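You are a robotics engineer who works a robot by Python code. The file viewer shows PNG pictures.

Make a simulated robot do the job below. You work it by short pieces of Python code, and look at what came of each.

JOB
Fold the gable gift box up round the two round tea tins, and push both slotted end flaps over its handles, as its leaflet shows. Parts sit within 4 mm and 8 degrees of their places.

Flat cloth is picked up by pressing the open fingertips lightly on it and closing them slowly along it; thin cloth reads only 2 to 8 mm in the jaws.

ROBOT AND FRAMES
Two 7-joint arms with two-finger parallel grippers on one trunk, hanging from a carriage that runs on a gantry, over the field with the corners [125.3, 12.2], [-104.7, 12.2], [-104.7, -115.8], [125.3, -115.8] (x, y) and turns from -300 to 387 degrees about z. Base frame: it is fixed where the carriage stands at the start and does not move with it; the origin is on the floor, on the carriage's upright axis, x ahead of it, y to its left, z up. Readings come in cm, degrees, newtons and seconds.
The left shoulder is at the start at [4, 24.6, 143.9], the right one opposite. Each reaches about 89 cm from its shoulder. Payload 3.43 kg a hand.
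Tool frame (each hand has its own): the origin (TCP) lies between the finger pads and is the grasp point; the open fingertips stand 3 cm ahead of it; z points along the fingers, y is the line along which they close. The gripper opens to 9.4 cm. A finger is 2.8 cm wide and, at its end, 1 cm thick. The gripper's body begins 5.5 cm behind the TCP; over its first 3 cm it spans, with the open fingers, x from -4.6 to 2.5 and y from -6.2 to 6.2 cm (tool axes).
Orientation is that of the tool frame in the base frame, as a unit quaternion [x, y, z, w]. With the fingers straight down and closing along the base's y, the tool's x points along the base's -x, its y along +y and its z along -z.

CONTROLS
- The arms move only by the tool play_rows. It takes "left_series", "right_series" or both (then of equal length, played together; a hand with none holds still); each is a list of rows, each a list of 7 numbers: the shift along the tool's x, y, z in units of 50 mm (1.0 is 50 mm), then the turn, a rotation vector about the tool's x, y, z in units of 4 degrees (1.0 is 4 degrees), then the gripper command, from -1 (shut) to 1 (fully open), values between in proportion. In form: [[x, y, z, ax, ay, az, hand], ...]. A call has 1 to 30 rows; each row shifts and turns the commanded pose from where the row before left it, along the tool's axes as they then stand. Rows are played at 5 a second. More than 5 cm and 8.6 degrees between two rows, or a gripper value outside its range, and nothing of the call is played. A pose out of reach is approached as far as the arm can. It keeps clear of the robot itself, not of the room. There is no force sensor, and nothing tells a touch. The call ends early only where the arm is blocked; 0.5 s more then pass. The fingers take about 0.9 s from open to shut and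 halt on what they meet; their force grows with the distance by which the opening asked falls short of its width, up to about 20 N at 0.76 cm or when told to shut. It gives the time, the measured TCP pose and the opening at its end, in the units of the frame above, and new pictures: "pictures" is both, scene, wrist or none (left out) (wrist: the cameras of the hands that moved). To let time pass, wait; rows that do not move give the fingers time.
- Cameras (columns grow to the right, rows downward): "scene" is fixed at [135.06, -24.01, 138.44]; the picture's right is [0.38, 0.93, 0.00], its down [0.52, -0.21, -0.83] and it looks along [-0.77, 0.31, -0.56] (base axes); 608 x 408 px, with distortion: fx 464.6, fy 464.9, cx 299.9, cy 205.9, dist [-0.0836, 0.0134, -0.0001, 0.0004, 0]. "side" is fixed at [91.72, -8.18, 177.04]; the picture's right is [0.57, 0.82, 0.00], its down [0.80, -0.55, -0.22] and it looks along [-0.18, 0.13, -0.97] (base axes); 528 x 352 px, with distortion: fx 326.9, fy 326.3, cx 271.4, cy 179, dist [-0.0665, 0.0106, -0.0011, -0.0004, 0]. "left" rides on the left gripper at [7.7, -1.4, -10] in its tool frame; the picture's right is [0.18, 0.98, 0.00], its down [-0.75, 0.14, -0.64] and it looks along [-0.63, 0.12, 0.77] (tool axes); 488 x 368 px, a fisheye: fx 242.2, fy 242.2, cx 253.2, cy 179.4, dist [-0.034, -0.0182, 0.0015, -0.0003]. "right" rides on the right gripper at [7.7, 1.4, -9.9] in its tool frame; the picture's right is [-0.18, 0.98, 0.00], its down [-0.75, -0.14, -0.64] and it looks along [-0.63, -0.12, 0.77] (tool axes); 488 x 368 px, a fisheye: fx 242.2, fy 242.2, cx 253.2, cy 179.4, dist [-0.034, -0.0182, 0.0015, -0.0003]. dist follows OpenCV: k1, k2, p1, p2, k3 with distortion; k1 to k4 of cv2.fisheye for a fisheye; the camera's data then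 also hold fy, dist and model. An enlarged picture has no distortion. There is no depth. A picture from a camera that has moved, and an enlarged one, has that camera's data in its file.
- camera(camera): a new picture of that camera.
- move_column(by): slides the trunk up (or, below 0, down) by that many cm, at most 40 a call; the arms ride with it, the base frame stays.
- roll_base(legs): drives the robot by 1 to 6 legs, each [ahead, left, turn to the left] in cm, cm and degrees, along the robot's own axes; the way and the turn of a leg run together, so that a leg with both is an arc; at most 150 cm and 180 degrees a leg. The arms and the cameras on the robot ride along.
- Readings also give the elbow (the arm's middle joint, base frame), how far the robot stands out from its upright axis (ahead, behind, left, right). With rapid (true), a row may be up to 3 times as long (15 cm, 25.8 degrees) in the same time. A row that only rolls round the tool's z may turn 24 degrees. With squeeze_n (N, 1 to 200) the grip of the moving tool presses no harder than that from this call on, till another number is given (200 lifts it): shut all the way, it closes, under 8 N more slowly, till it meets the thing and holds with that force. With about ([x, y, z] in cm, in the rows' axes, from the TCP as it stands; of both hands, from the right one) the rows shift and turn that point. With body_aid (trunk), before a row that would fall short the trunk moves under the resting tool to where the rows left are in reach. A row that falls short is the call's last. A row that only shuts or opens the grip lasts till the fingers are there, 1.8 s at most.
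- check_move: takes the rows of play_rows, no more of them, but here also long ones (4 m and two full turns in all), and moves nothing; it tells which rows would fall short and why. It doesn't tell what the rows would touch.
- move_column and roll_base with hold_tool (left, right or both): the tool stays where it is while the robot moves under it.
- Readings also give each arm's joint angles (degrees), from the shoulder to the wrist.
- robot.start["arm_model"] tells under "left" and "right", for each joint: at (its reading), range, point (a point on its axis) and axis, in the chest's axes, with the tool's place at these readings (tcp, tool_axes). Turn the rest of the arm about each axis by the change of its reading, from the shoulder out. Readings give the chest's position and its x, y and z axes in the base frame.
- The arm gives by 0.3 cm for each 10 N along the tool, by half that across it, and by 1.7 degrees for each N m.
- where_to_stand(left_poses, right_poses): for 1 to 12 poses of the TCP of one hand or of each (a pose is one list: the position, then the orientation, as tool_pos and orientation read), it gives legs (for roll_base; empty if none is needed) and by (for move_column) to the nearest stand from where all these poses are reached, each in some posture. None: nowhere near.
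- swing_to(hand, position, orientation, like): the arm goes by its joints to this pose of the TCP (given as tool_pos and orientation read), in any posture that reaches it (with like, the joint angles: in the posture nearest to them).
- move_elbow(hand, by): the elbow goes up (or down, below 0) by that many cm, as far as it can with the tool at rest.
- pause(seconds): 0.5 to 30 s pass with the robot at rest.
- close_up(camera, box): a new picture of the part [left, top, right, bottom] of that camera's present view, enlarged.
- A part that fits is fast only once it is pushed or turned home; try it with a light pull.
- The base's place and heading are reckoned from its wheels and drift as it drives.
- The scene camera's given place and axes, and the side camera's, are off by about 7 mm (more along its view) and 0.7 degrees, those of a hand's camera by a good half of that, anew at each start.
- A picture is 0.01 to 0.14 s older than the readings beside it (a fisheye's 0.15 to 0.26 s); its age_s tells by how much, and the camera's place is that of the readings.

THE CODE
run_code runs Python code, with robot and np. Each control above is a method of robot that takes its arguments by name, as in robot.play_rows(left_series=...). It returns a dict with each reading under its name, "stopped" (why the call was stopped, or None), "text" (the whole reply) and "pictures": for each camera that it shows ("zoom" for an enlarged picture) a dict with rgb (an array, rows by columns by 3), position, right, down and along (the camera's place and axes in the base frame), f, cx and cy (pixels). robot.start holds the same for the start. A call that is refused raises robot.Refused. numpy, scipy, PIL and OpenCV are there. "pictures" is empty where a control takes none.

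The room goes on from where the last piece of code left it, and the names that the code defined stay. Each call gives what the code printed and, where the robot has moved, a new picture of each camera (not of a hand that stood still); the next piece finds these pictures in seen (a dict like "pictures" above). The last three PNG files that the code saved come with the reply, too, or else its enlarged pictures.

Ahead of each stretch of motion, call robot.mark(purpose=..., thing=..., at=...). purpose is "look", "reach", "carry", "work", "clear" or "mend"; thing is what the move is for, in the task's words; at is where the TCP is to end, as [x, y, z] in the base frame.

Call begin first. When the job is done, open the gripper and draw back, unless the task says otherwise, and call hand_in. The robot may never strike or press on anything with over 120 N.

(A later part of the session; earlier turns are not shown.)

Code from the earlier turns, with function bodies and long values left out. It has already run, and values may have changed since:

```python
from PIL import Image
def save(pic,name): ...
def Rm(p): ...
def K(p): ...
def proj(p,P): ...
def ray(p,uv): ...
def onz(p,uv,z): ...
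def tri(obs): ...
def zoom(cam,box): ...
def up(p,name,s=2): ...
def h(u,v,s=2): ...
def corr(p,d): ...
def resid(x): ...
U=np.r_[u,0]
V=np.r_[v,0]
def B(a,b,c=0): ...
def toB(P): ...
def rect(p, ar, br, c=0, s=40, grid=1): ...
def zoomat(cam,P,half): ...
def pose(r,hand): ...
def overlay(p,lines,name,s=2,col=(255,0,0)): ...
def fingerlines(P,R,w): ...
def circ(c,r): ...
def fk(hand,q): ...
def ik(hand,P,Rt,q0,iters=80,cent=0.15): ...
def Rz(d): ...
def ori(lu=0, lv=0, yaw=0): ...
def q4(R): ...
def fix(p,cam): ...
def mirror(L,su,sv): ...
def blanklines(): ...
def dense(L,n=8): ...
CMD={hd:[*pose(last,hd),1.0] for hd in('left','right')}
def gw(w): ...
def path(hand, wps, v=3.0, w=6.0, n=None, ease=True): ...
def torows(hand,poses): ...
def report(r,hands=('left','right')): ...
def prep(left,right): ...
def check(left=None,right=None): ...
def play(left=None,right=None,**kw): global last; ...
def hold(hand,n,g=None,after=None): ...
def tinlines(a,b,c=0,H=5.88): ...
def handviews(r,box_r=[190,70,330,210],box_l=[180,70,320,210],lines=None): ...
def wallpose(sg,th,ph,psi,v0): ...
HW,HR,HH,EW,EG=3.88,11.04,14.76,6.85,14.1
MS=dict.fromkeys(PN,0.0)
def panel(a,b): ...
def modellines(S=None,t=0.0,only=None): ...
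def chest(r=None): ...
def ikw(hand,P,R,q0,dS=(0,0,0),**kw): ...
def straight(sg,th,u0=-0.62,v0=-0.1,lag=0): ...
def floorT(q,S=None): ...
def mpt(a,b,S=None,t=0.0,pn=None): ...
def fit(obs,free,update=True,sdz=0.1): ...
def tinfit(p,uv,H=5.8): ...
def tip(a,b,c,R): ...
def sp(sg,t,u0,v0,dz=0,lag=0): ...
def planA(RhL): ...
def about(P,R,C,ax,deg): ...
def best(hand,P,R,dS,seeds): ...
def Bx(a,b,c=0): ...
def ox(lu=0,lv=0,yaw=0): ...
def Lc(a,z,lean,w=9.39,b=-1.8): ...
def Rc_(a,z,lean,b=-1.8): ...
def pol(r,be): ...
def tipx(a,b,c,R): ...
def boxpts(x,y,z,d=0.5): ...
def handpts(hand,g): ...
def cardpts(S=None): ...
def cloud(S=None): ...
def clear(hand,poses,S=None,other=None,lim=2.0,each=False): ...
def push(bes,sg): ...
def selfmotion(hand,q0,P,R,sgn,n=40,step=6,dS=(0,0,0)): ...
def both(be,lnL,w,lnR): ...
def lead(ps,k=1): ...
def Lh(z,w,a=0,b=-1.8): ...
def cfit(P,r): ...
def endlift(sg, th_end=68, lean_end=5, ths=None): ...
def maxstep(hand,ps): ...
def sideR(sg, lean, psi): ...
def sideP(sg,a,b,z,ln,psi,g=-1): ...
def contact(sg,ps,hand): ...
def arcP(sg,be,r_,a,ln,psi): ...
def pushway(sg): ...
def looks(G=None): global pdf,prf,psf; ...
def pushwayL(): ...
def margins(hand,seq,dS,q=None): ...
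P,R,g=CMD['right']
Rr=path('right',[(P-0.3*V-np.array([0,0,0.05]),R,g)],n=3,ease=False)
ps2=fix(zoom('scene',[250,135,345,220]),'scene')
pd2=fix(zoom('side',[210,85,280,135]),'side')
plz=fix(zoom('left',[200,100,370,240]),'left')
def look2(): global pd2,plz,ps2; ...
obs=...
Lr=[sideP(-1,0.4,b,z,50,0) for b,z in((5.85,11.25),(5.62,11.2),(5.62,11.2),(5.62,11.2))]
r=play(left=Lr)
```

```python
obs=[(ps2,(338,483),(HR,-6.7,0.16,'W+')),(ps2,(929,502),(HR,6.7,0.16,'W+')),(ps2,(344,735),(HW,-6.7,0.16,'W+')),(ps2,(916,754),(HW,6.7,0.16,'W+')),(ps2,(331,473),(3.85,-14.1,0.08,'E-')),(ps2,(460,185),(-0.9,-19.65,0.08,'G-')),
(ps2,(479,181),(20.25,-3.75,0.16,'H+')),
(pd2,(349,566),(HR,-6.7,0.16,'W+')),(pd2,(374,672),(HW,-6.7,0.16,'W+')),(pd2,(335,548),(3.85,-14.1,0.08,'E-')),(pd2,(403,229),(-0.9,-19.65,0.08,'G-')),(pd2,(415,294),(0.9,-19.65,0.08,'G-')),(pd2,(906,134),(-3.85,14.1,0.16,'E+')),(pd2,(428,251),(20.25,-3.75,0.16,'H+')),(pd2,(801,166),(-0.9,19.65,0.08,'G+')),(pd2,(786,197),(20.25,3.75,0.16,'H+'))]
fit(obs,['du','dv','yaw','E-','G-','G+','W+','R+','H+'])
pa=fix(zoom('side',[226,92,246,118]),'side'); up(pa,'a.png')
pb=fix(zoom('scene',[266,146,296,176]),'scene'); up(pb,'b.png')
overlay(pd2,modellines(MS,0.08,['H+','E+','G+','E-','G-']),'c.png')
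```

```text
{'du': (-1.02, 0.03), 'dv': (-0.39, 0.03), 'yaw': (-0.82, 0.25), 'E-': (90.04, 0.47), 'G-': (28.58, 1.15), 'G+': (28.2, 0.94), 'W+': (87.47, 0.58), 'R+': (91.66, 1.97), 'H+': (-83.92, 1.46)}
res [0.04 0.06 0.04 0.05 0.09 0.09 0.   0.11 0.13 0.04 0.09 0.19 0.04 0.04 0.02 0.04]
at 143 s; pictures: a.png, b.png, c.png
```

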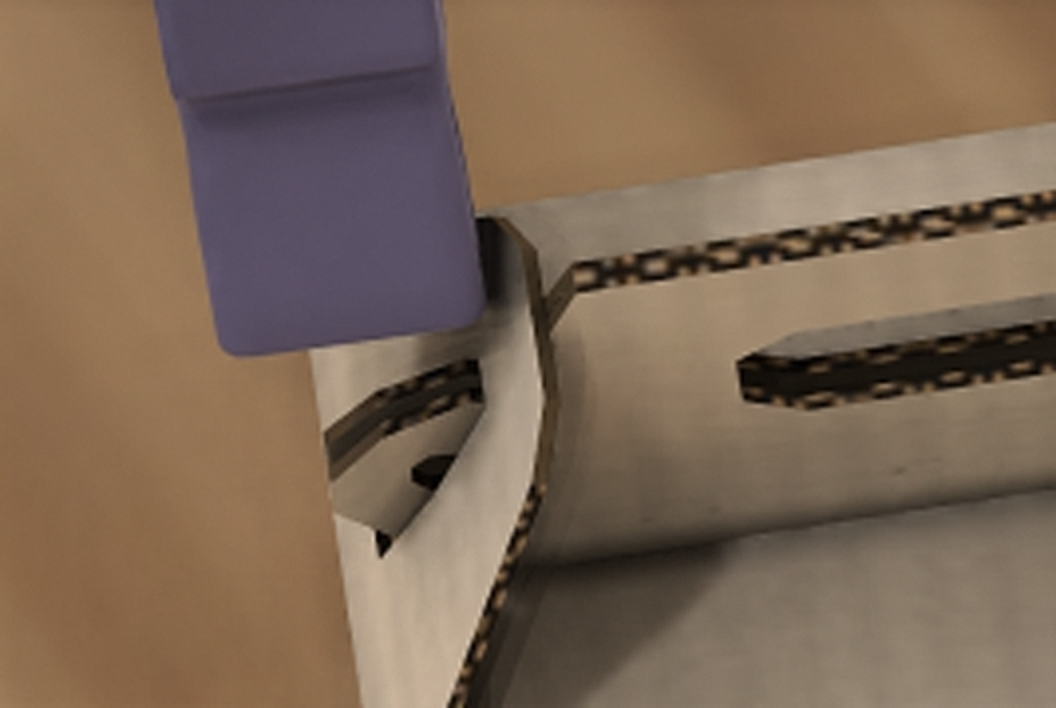

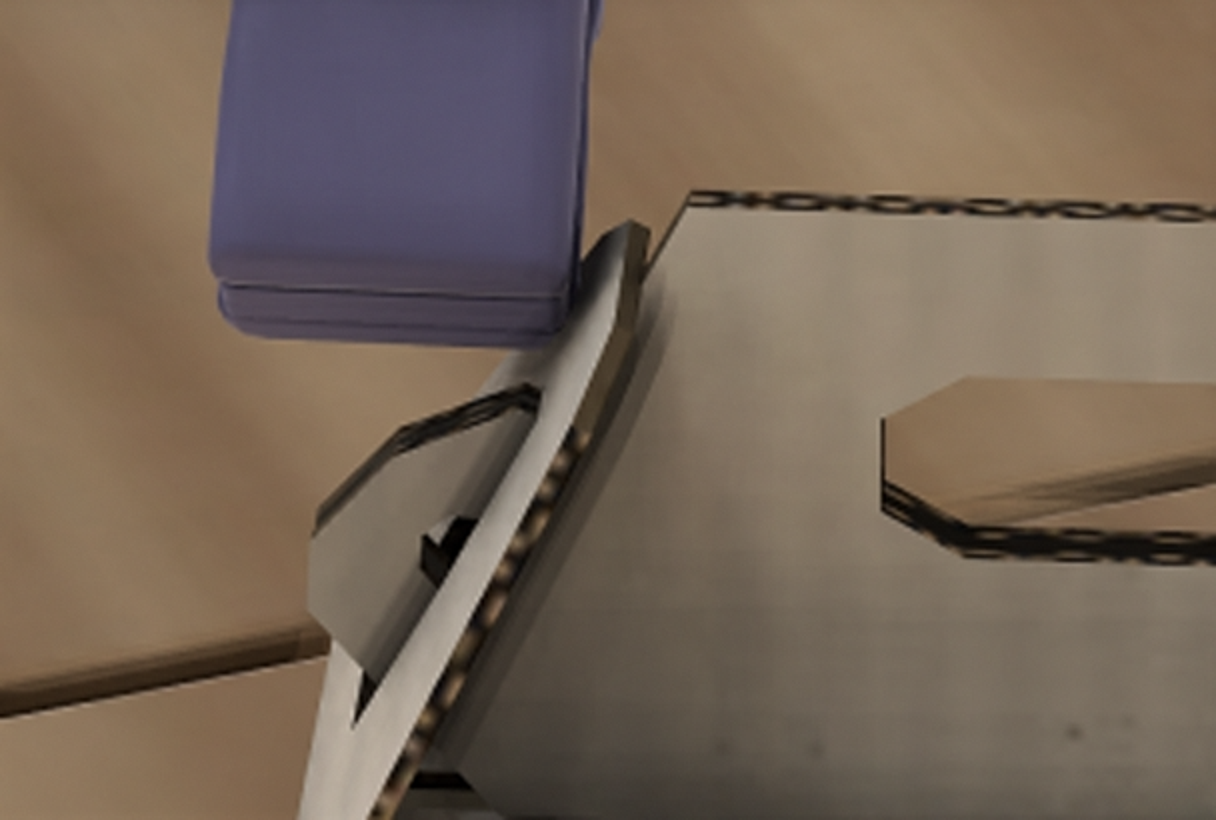

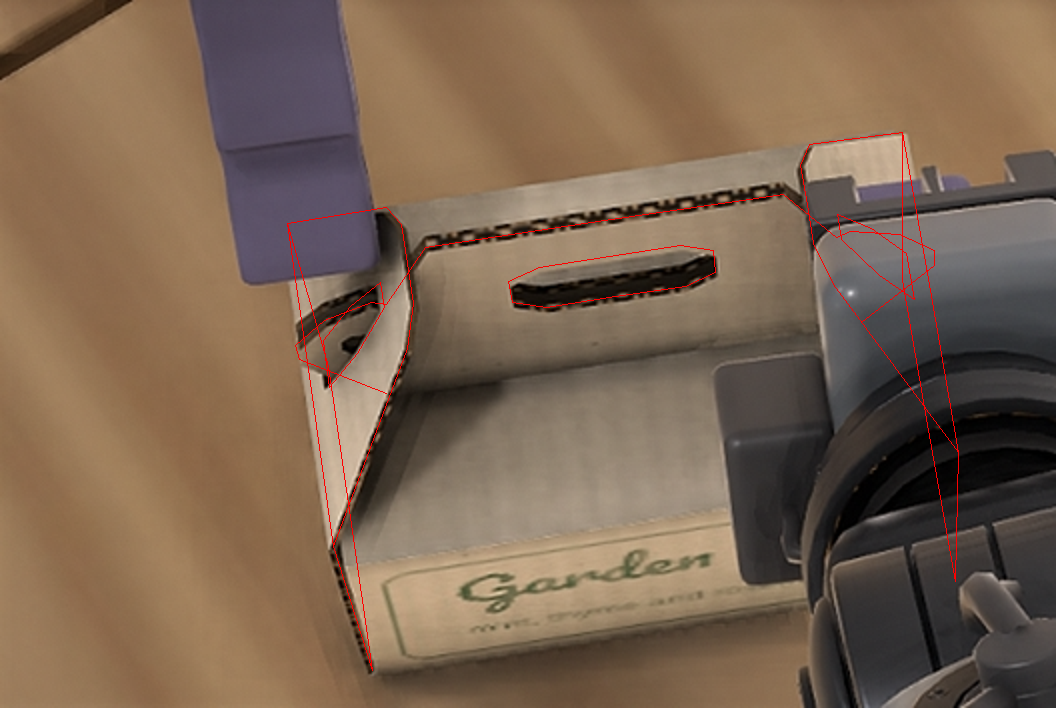

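```python
Pl,Rl,_=CMD['left']; Pr,Rr_,_=CMD['right']
Z_=np.array([0,0,1.0])
robot.mark(purpose='work',thing='both slotted end flaps, pressing them home',at=[float(x) for x in Pl+0.17*V])
r=play(left=[(Pl+0.17*V-0.05*Z_,Rl,-1)]*2,right=[(Pr-0.17*V-0.05*Z_,Rr_,-1)]*2)
pa=fix(zoom('scene',[266,146,296,176]),'scene'); up(pa,'a.png')
robot.mark(purpose='clear',thing='both slotted end flaps',at=[float(x) for x in Pl-2.0*V+0.8*Z_-1.0*U])
L=path('left',[(Pl-0.8*V+0.2*Z_,Rl,-1),(Pl-2.0*V+0.9*Z_-1.0*U,Rl,-1)],n=5)
Rr=path('right',[(Pr+0.8*V+0.2*Z_,Rr_,-1),(Pr+2.0*V+0.9*Z_+1.0*U,Rr_,-1)],n=5)
clear('right',Rr,lim=3)
r=play(left=L,right=Rr)
ps2=fix(zoom('scene',[250,135,345,220]),'scene'); up(ps2,'b.png')
pd2=fix(zoom('side',[210,85,280,135]),'side'); up(pd2,'c.png')
```

```text
t 143.9 stopped None
left B [-3.89 -6.59 13.12] err [-0.09 -0.42  0.04] ang 1.28 w 0.02 q [45.4, 38.9, -101.1, 89.0, -17.1, 8.7, 123.9]
right B [ 1.79  5.62 13.14] err [ 0.21  0.62 -0.19] ang 0.93 w 0.02 q [32.9, 19.5, -56.2, 59.3, -51.0, 3.4, -82.3]
right {('fing', 'H-'): (0.2, 0), ('fing', 'G+'): (0.05, 0), ('fing', 'H+'): (0.14, 0)}
t 145.3 stopped None
left B [-4.93 -8.09 13.83] err [-0.13  0.25 -0.2 ] ang 0.2 w 0.02 q [45.1, 42.2, -102.2, 93.8, -15.1, 6.3, 123.4]
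right B [ 2.5   7.28 13.98] err [-0.08  0.11 -0.3 ] ang 0.11 w 0.02 q [36.1, 18.6, -56.7, 55.3, -53.5, 5.8, -82.6]
at 145 s; pictures: scene, right, left, side, a.png, b.png, c.png
```

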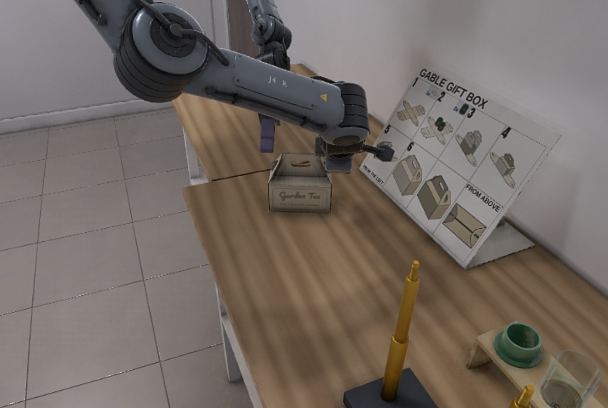

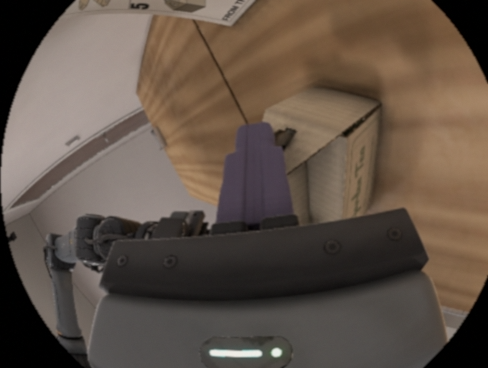

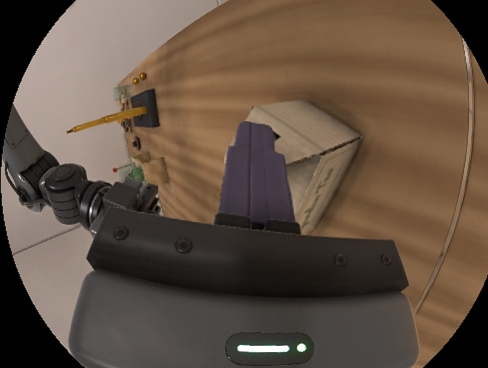

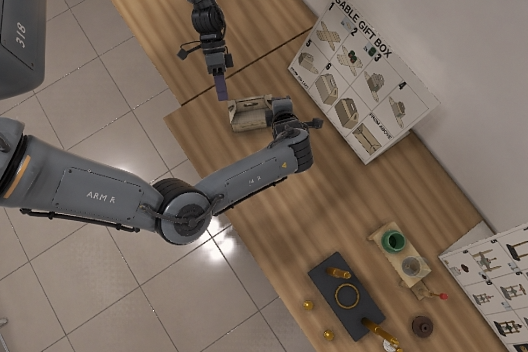

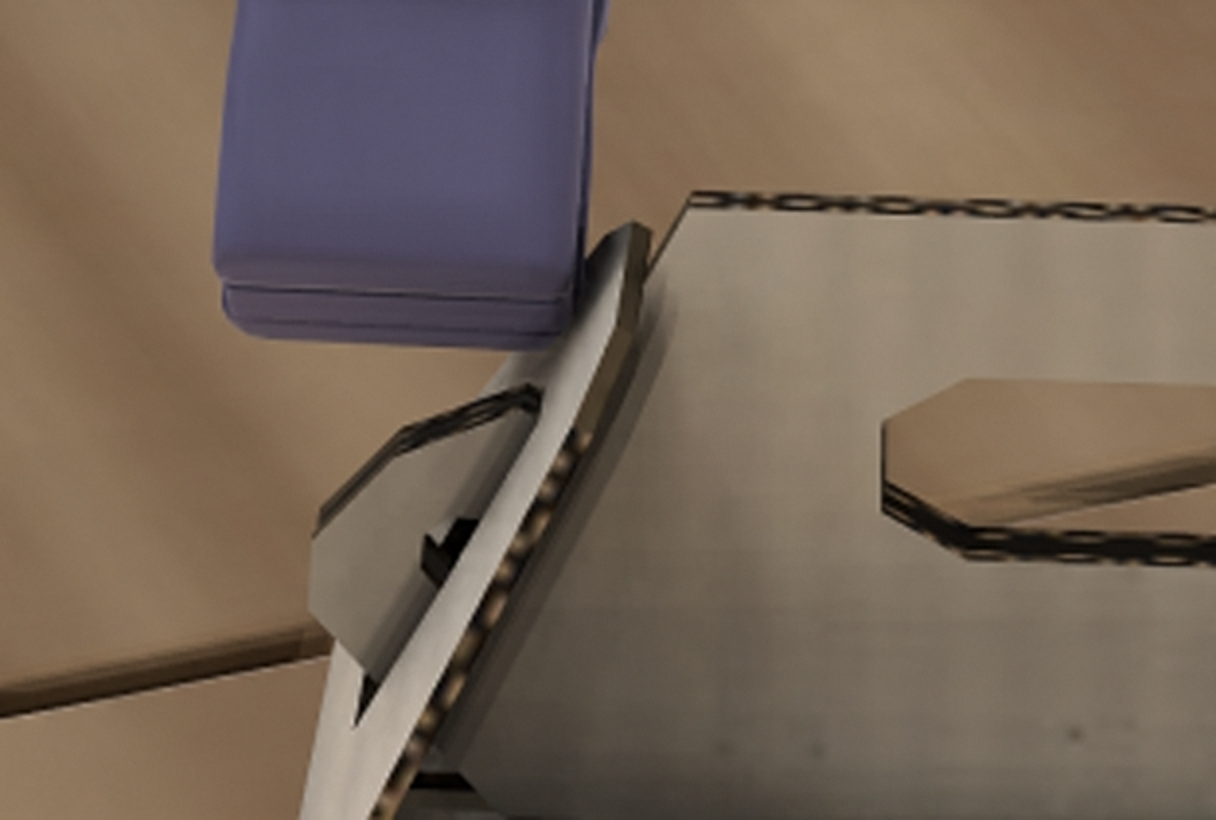

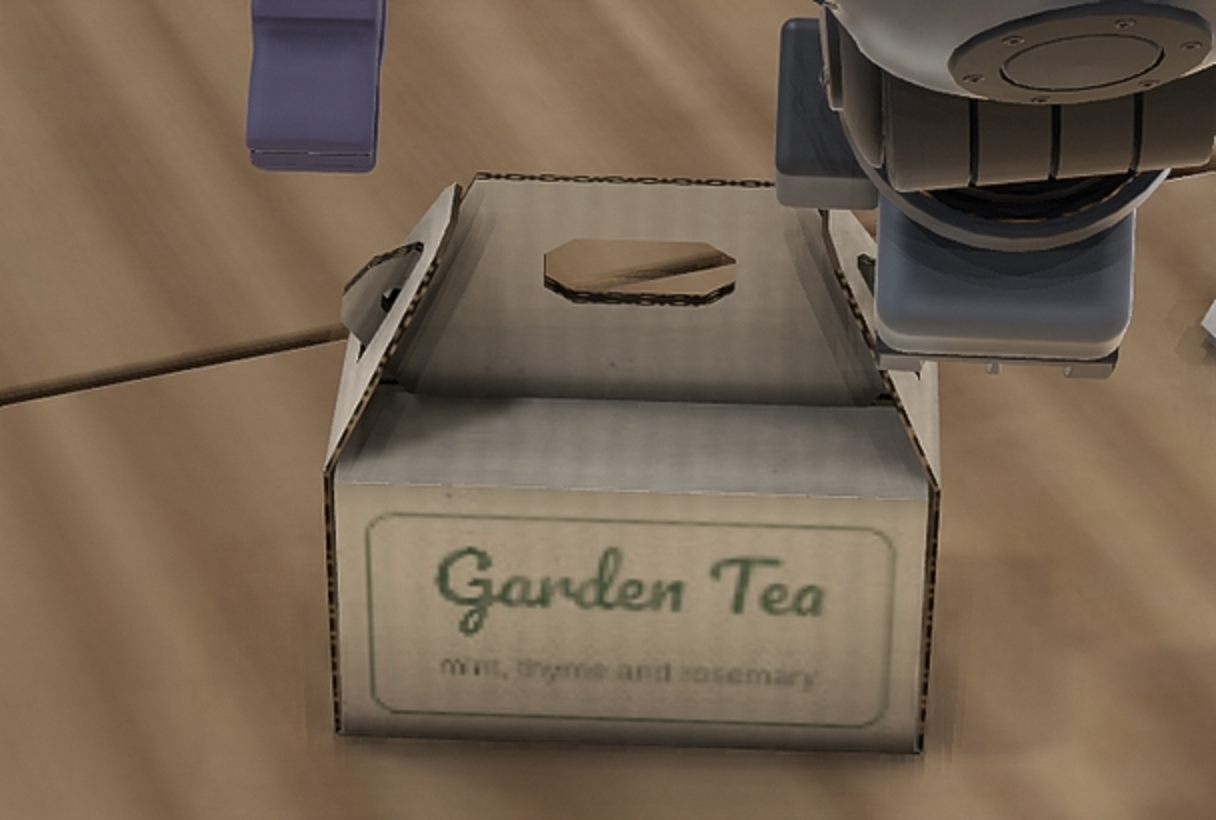

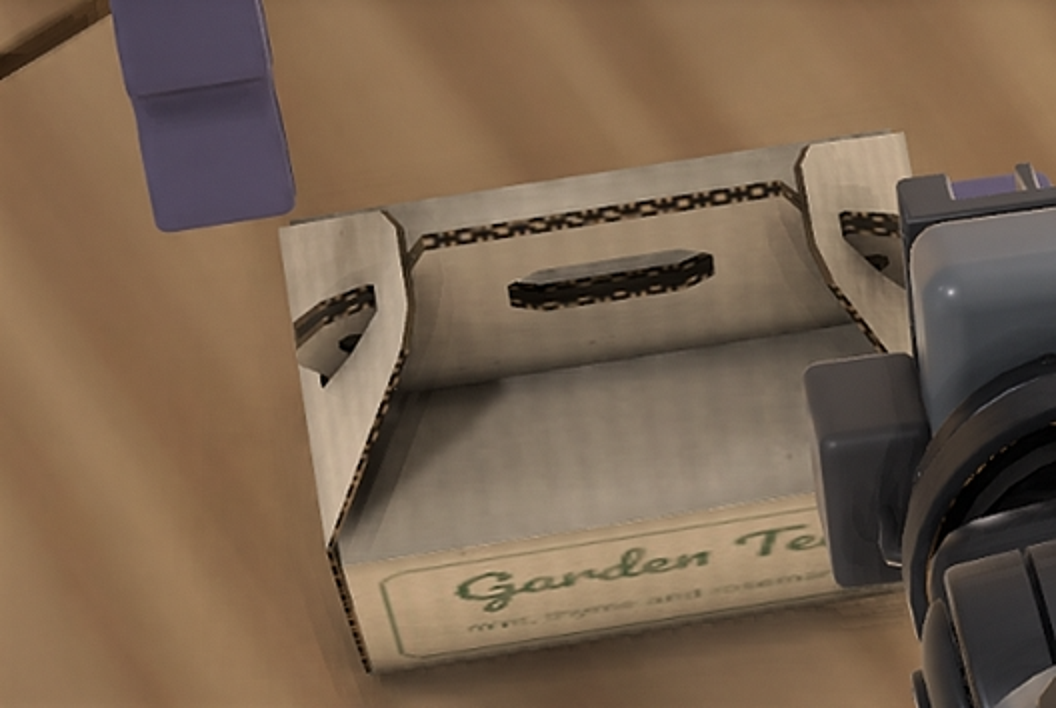

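```python
Pl,Rl,_=CMD['left']; Pr,Rr_,_=CMD['right']
TL=(B(-15,-10,25),ori(-35,0,0),1); TR=(B(15,3,25),ori(35,0,180),1)
L=path('left',[(Pl-3.5*U+3.2*Z_-0.7*V,Rl,-0.8),TL],n=9)
Rr=path('right',[(Pr+3.5*U+3.2*Z_-0.2*V,Rr_,-0.8),TR],n=9)
print(maxstep('left',L),maxstep('right',Rr))
clear('left',L,lim=4); clear('right',Rr,lim=6)
c=check(left=L,right=Rr)
if 'fall short' not in c['text']:
    robot.mark(purpose='clear',thing='finished gift box',at=[float(x) for x in TL[0]])
    r=play(left=L+[L[-1]],right=Rr+[Rr[-1]])
    ps2=fix(zoom('scene',[255,138,345,220]),'scene'); up(ps2,'b.png')
    pd2=fix(zoom('side',[215,87,285,137]),'side'); up(pd2,'c.png')
```

```text
(np.float64(2.103913174533024), np.float64(3.0525144451217514)) (np.float64(2.417312866284412), np.float64(2.8963415656607574))
left {('fing', 'H-'): (2.67, 0), ('fing', 'G-'): (2.06, 0), ('fing', 'H+'): (2.87, 0)}
right {('fing', 'H-'): (2.75, 0), ('fing', 'R-'): (5.44, 0), ('fing', 'E+'): (5.0, 0), ('fing', 'G+'): (1.84, 0), ('fing', 'W+'): (5.24, 0), ('fing', 'R+'): (4.85, 0), ('fing', 'H+'): (2.62, 0)}
9 rows: every row is in reach
t 147.7 stopped None
left B [-15.08  -9.89  25.09] err [-0.08  0.11  0.09] ang 0.24 w 9.35 q [59.1, 63.2, -100.8, 120.7, -34.6, -6.3, 132.7]
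right B [14.89  3.04 24.93] err [-0.11  0.04 -0.07] ang 0.15 w 9.42 q [35.2, 42.3, -50.4, 93.1, -68.6, -7.2, -62.2]
at 148 s; pictures: scene, right, left, side, b.png, c.png
```

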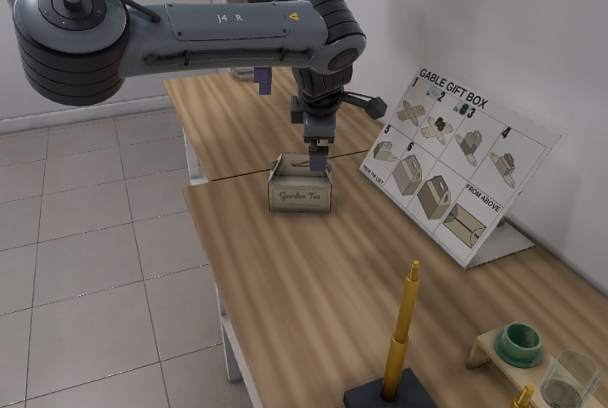

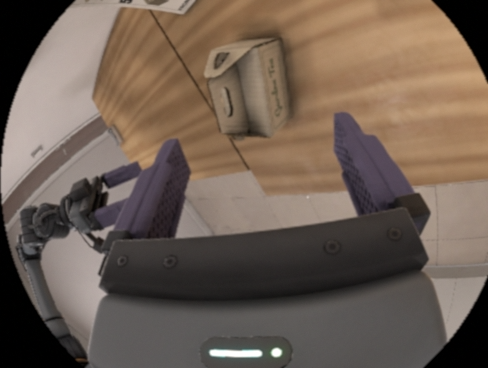

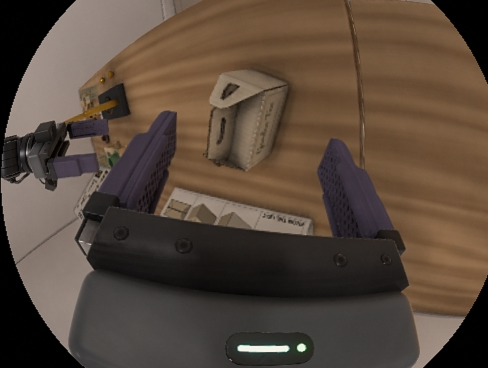

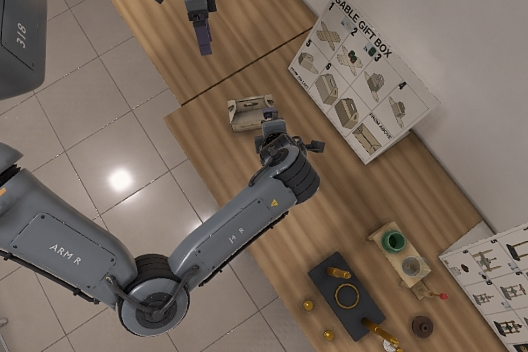

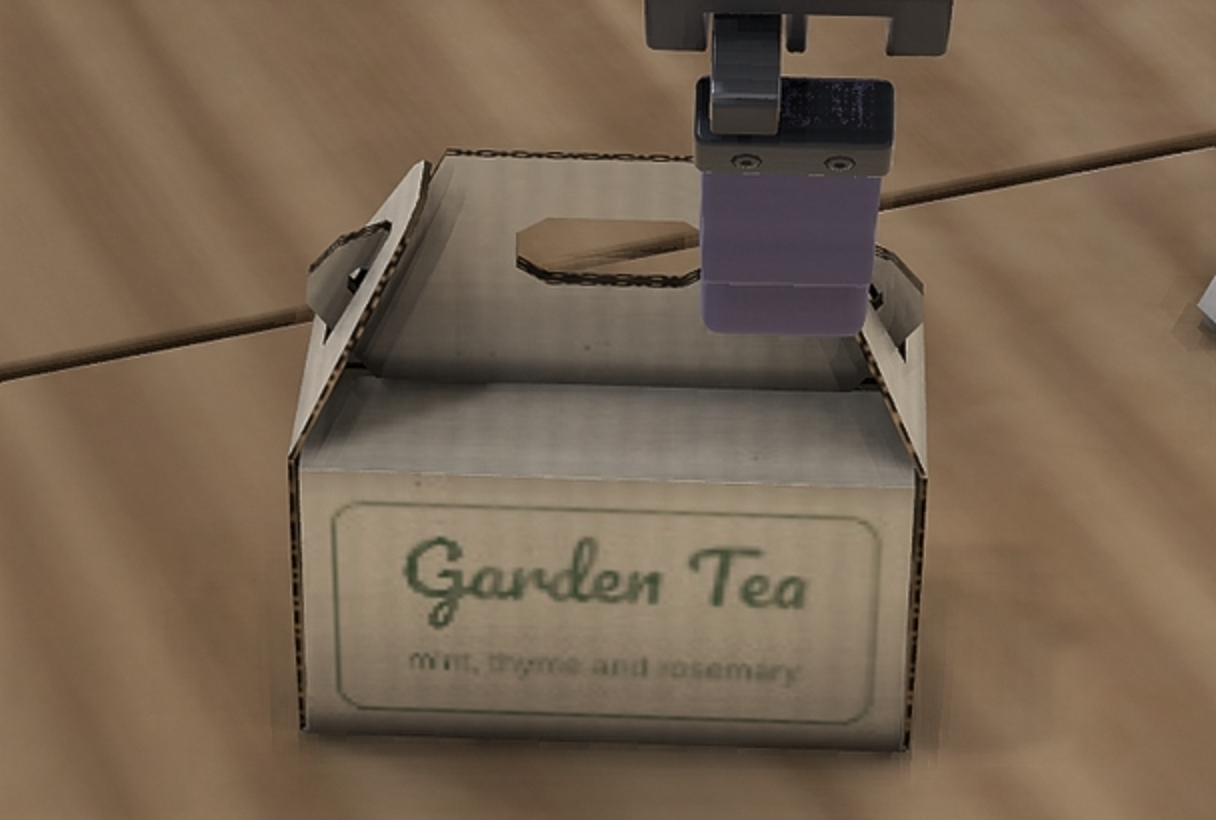

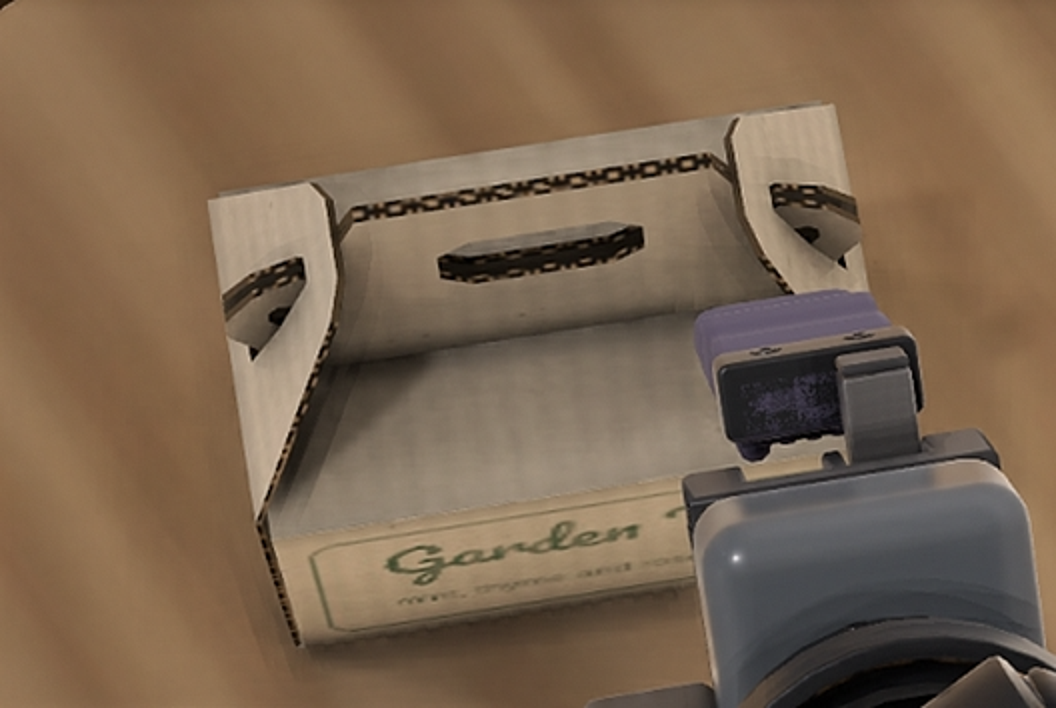

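```python
plz=fix(zoom('left',[190,60,305,180]),'left'); up(plz,'a.png')
prz=fix(zoom('right',[190,25,305,145]),'right'); up(prz,'b.png')
obs=[(ps2,(300,468),(HR,-6.7,0.16,'W+')),(ps2,(915,488),(HR,6.7,0.16,'W+')),(ps2,(307,731),(HW,-6.7,0.16,'W+')),(ps2,(902,750),(HW,6.7,0.16,'W+')),(ps2,(293,457),(3.85,-14.1,0.08,'E-')),(ps2,(427,160),(-0.9,-19.65,0.08,'G-')),
(ps2,(446,156),(20.25,-3.75,0.16,'H+')),(ps2,(922,476),(3.85,14.1,0.08,'E+')),(ps2,(344,376),(HH,-6.7,0.16,'R+')),
(pd2,(275,539),(HR,-6.7,0.16,'W+')),(pd2,(301,646),(HW,-6.7,0.16,'W+')),(pd2,(261,518),(3.85,-14.1,0.08,'E-')),(pd2,(329,200),(-0.9,-19.65,0.08,'G-')),(pd2,(341,265),(0.9,-19.65,0.08,'G-')),(pd2,(834,104),(-3.85,14.1,0.16,'E+')),(pd2,(208,200),(-3.85,-14.1,0.16,'E-')),(pd2,(354,222),(20.25,-3.75,0.16,'H+')),(pd2,(728,137),(-0.9,19.65,0.08,'G+')),(pd2,(712,167),(20.25,3.75,0.16,'H+')),
(pd2,(217,192),(-HR,-6.7,0.16,'W-')),(pd2,(821,100),(-HR,6.7,0.16,'W-'))]
fit(obs,['du','dv','yaw','E-','G-','E+','G+','W+','W-','R+','H+'])
overlay(pd2,modellines(MS,0.16,['W+','R+','H+','E+','G+','E-','G-','W-']),'c.png')
```

```text
{'du': (-1.06, 0.03), 'dv': (-0.41, 0.02), 'yaw': (-0.65, 0.2), 'E-': (89.51, 0.4), 'G-': (29.28, 0.99), 'E+': (90.28, 0.48), 'G+': (28.04, 1.4), 'W+': (87.84, 0.56), 'W-': (89.85, 0.58), 'R+': (91.55, 1.19), 'H+': (-84.48, 1.31)}
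res [0.04 0.07 0.09 0.05 0.02 0.06 0.06 0.03 0.58 0.1  0.17 0.03 0.08 0.2  0.05 0.08 0.02 0.04 0.03 0.12 0.05]
at 148 s; pictures: a.png, b.png, c.png
```

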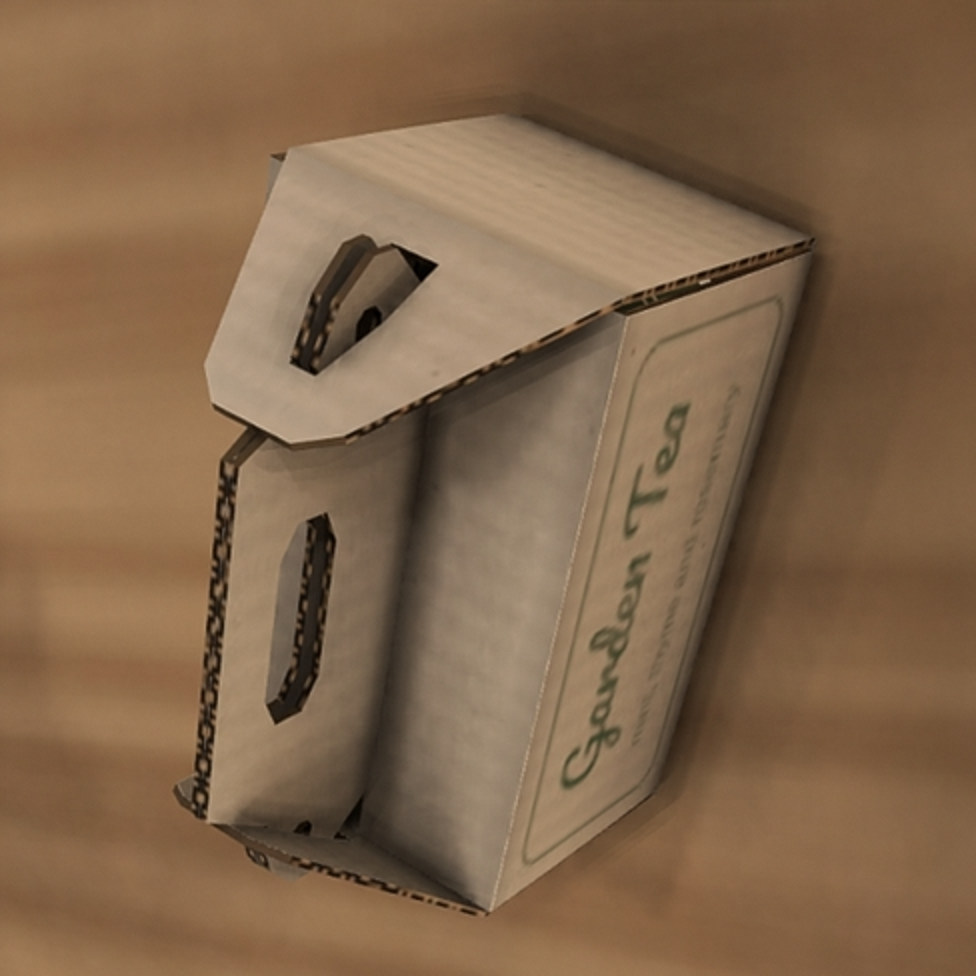

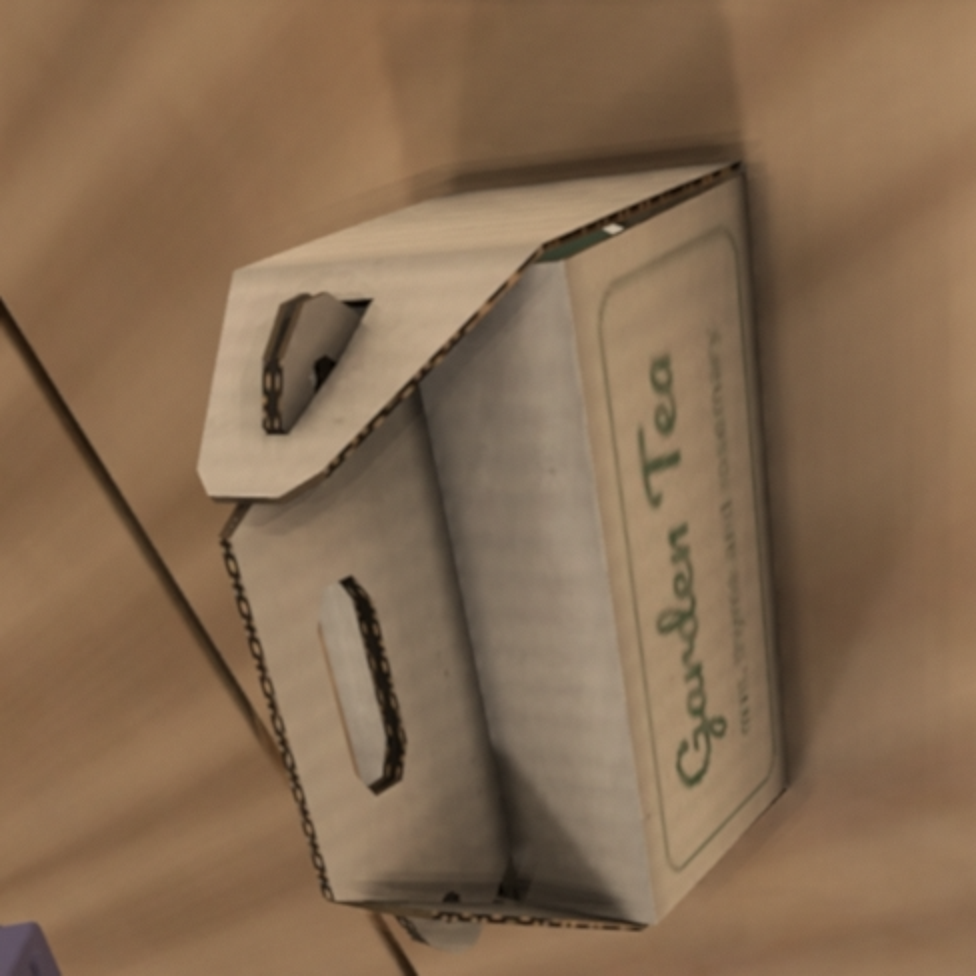

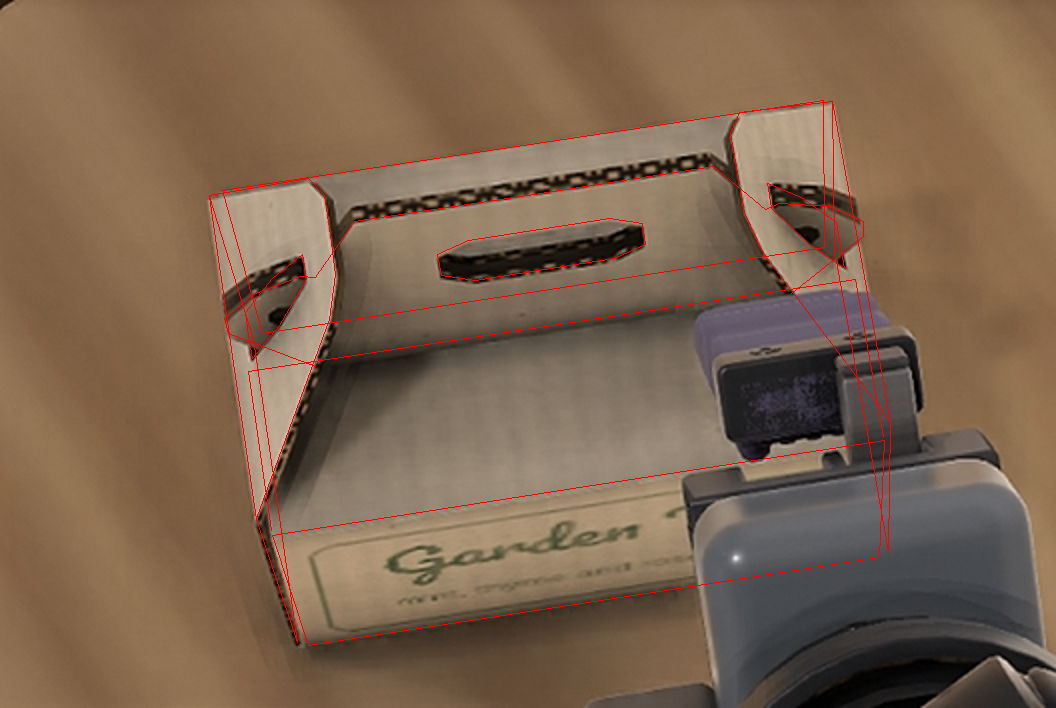

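```python
a0=zoom('scene',[255,138,345,220])['rgb'].astype(float)
r=robot.pause(seconds=4)
a1=zoom('scene',[255,138,345,220])['rgb'].astype(float)
import cv2
g0=cv2.GaussianBlur(a0.mean(2),(0,0),1.5).astype(np.float32); g1=cv2.GaussianBlur(a1.mean(2),(0,0),1.5).astype(np.float32)
fl=cv2.calcOpticalFlowFarneback(g0,g1,None,0.5,2,21,3,5,1.2,0)
edge=np.hypot(*np.gradient(g0))>4
print('edge motion px (1 px = 0.4 mm): 50/99 pct',np.percentile(np.linalg.norm(fl,axis=2)[edge],[50,99]))
Image.fromarray(np.hstack([a0,a1]).astype(np.uint8)).save('a.png')
st=robot.start['pictures']
s1=robot.camera(camera='scene')['pictures']['scene']['rgb']; s2=robot.camera(camera='side')['pictures']['side']['rgb']
Image.fromarray(np.hstack([st['scene']['rgb'],s1])).save('b.png')
if 'side' in st: Image.fromarray(np.hstack([st['side']['rgb'],s2])).save('c.png')
```

```text
edge motion px (1 px = 0.4 mm): 50/99 pct [0.02 0.59]
at 152 s; pictures: scene, side, a.png, b.png, c.png
```

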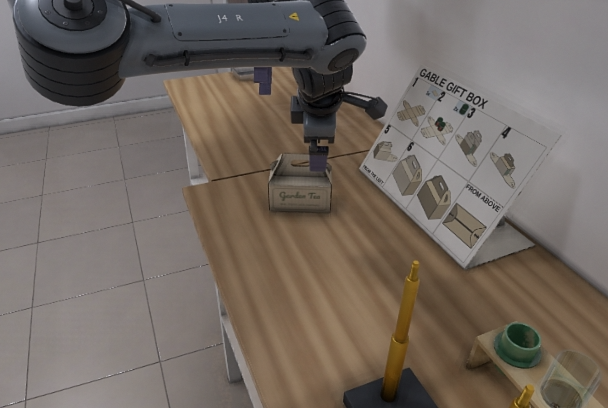

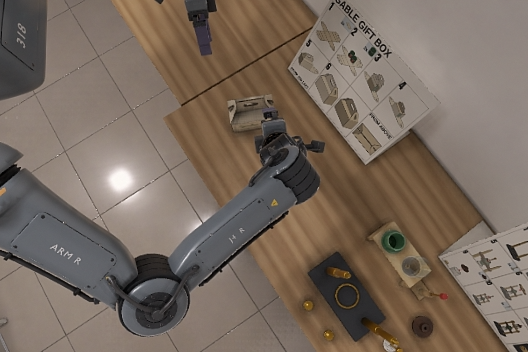

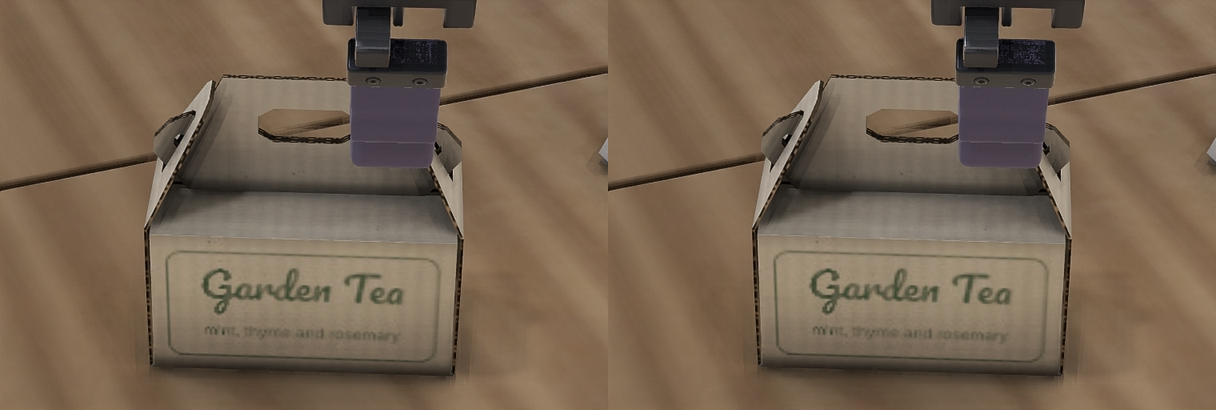

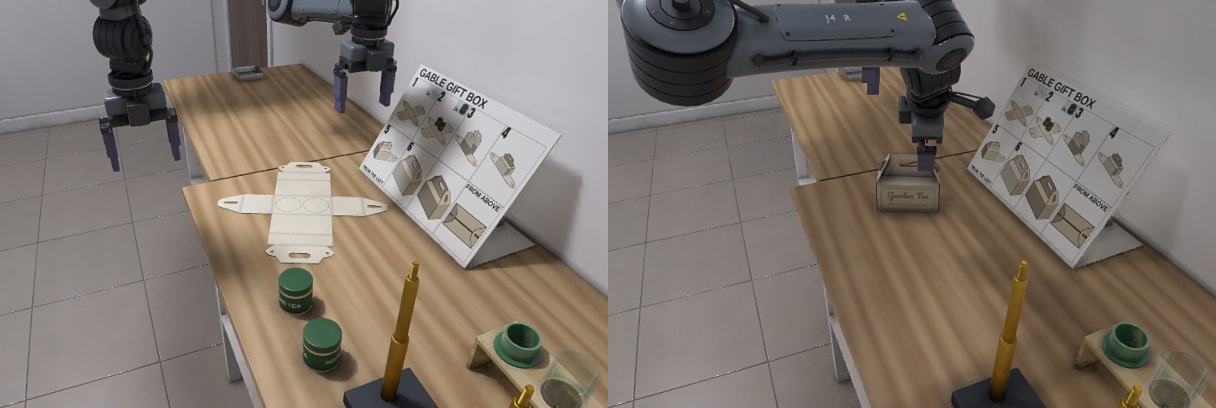

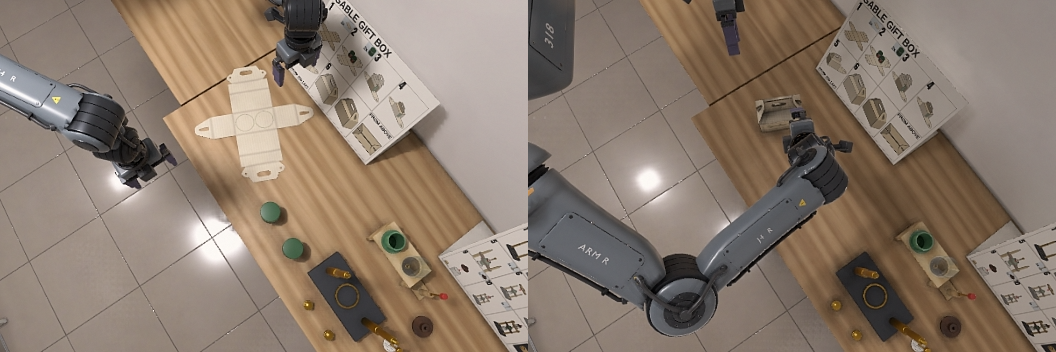

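Request:
hand_in()

```text
Handed in.
```

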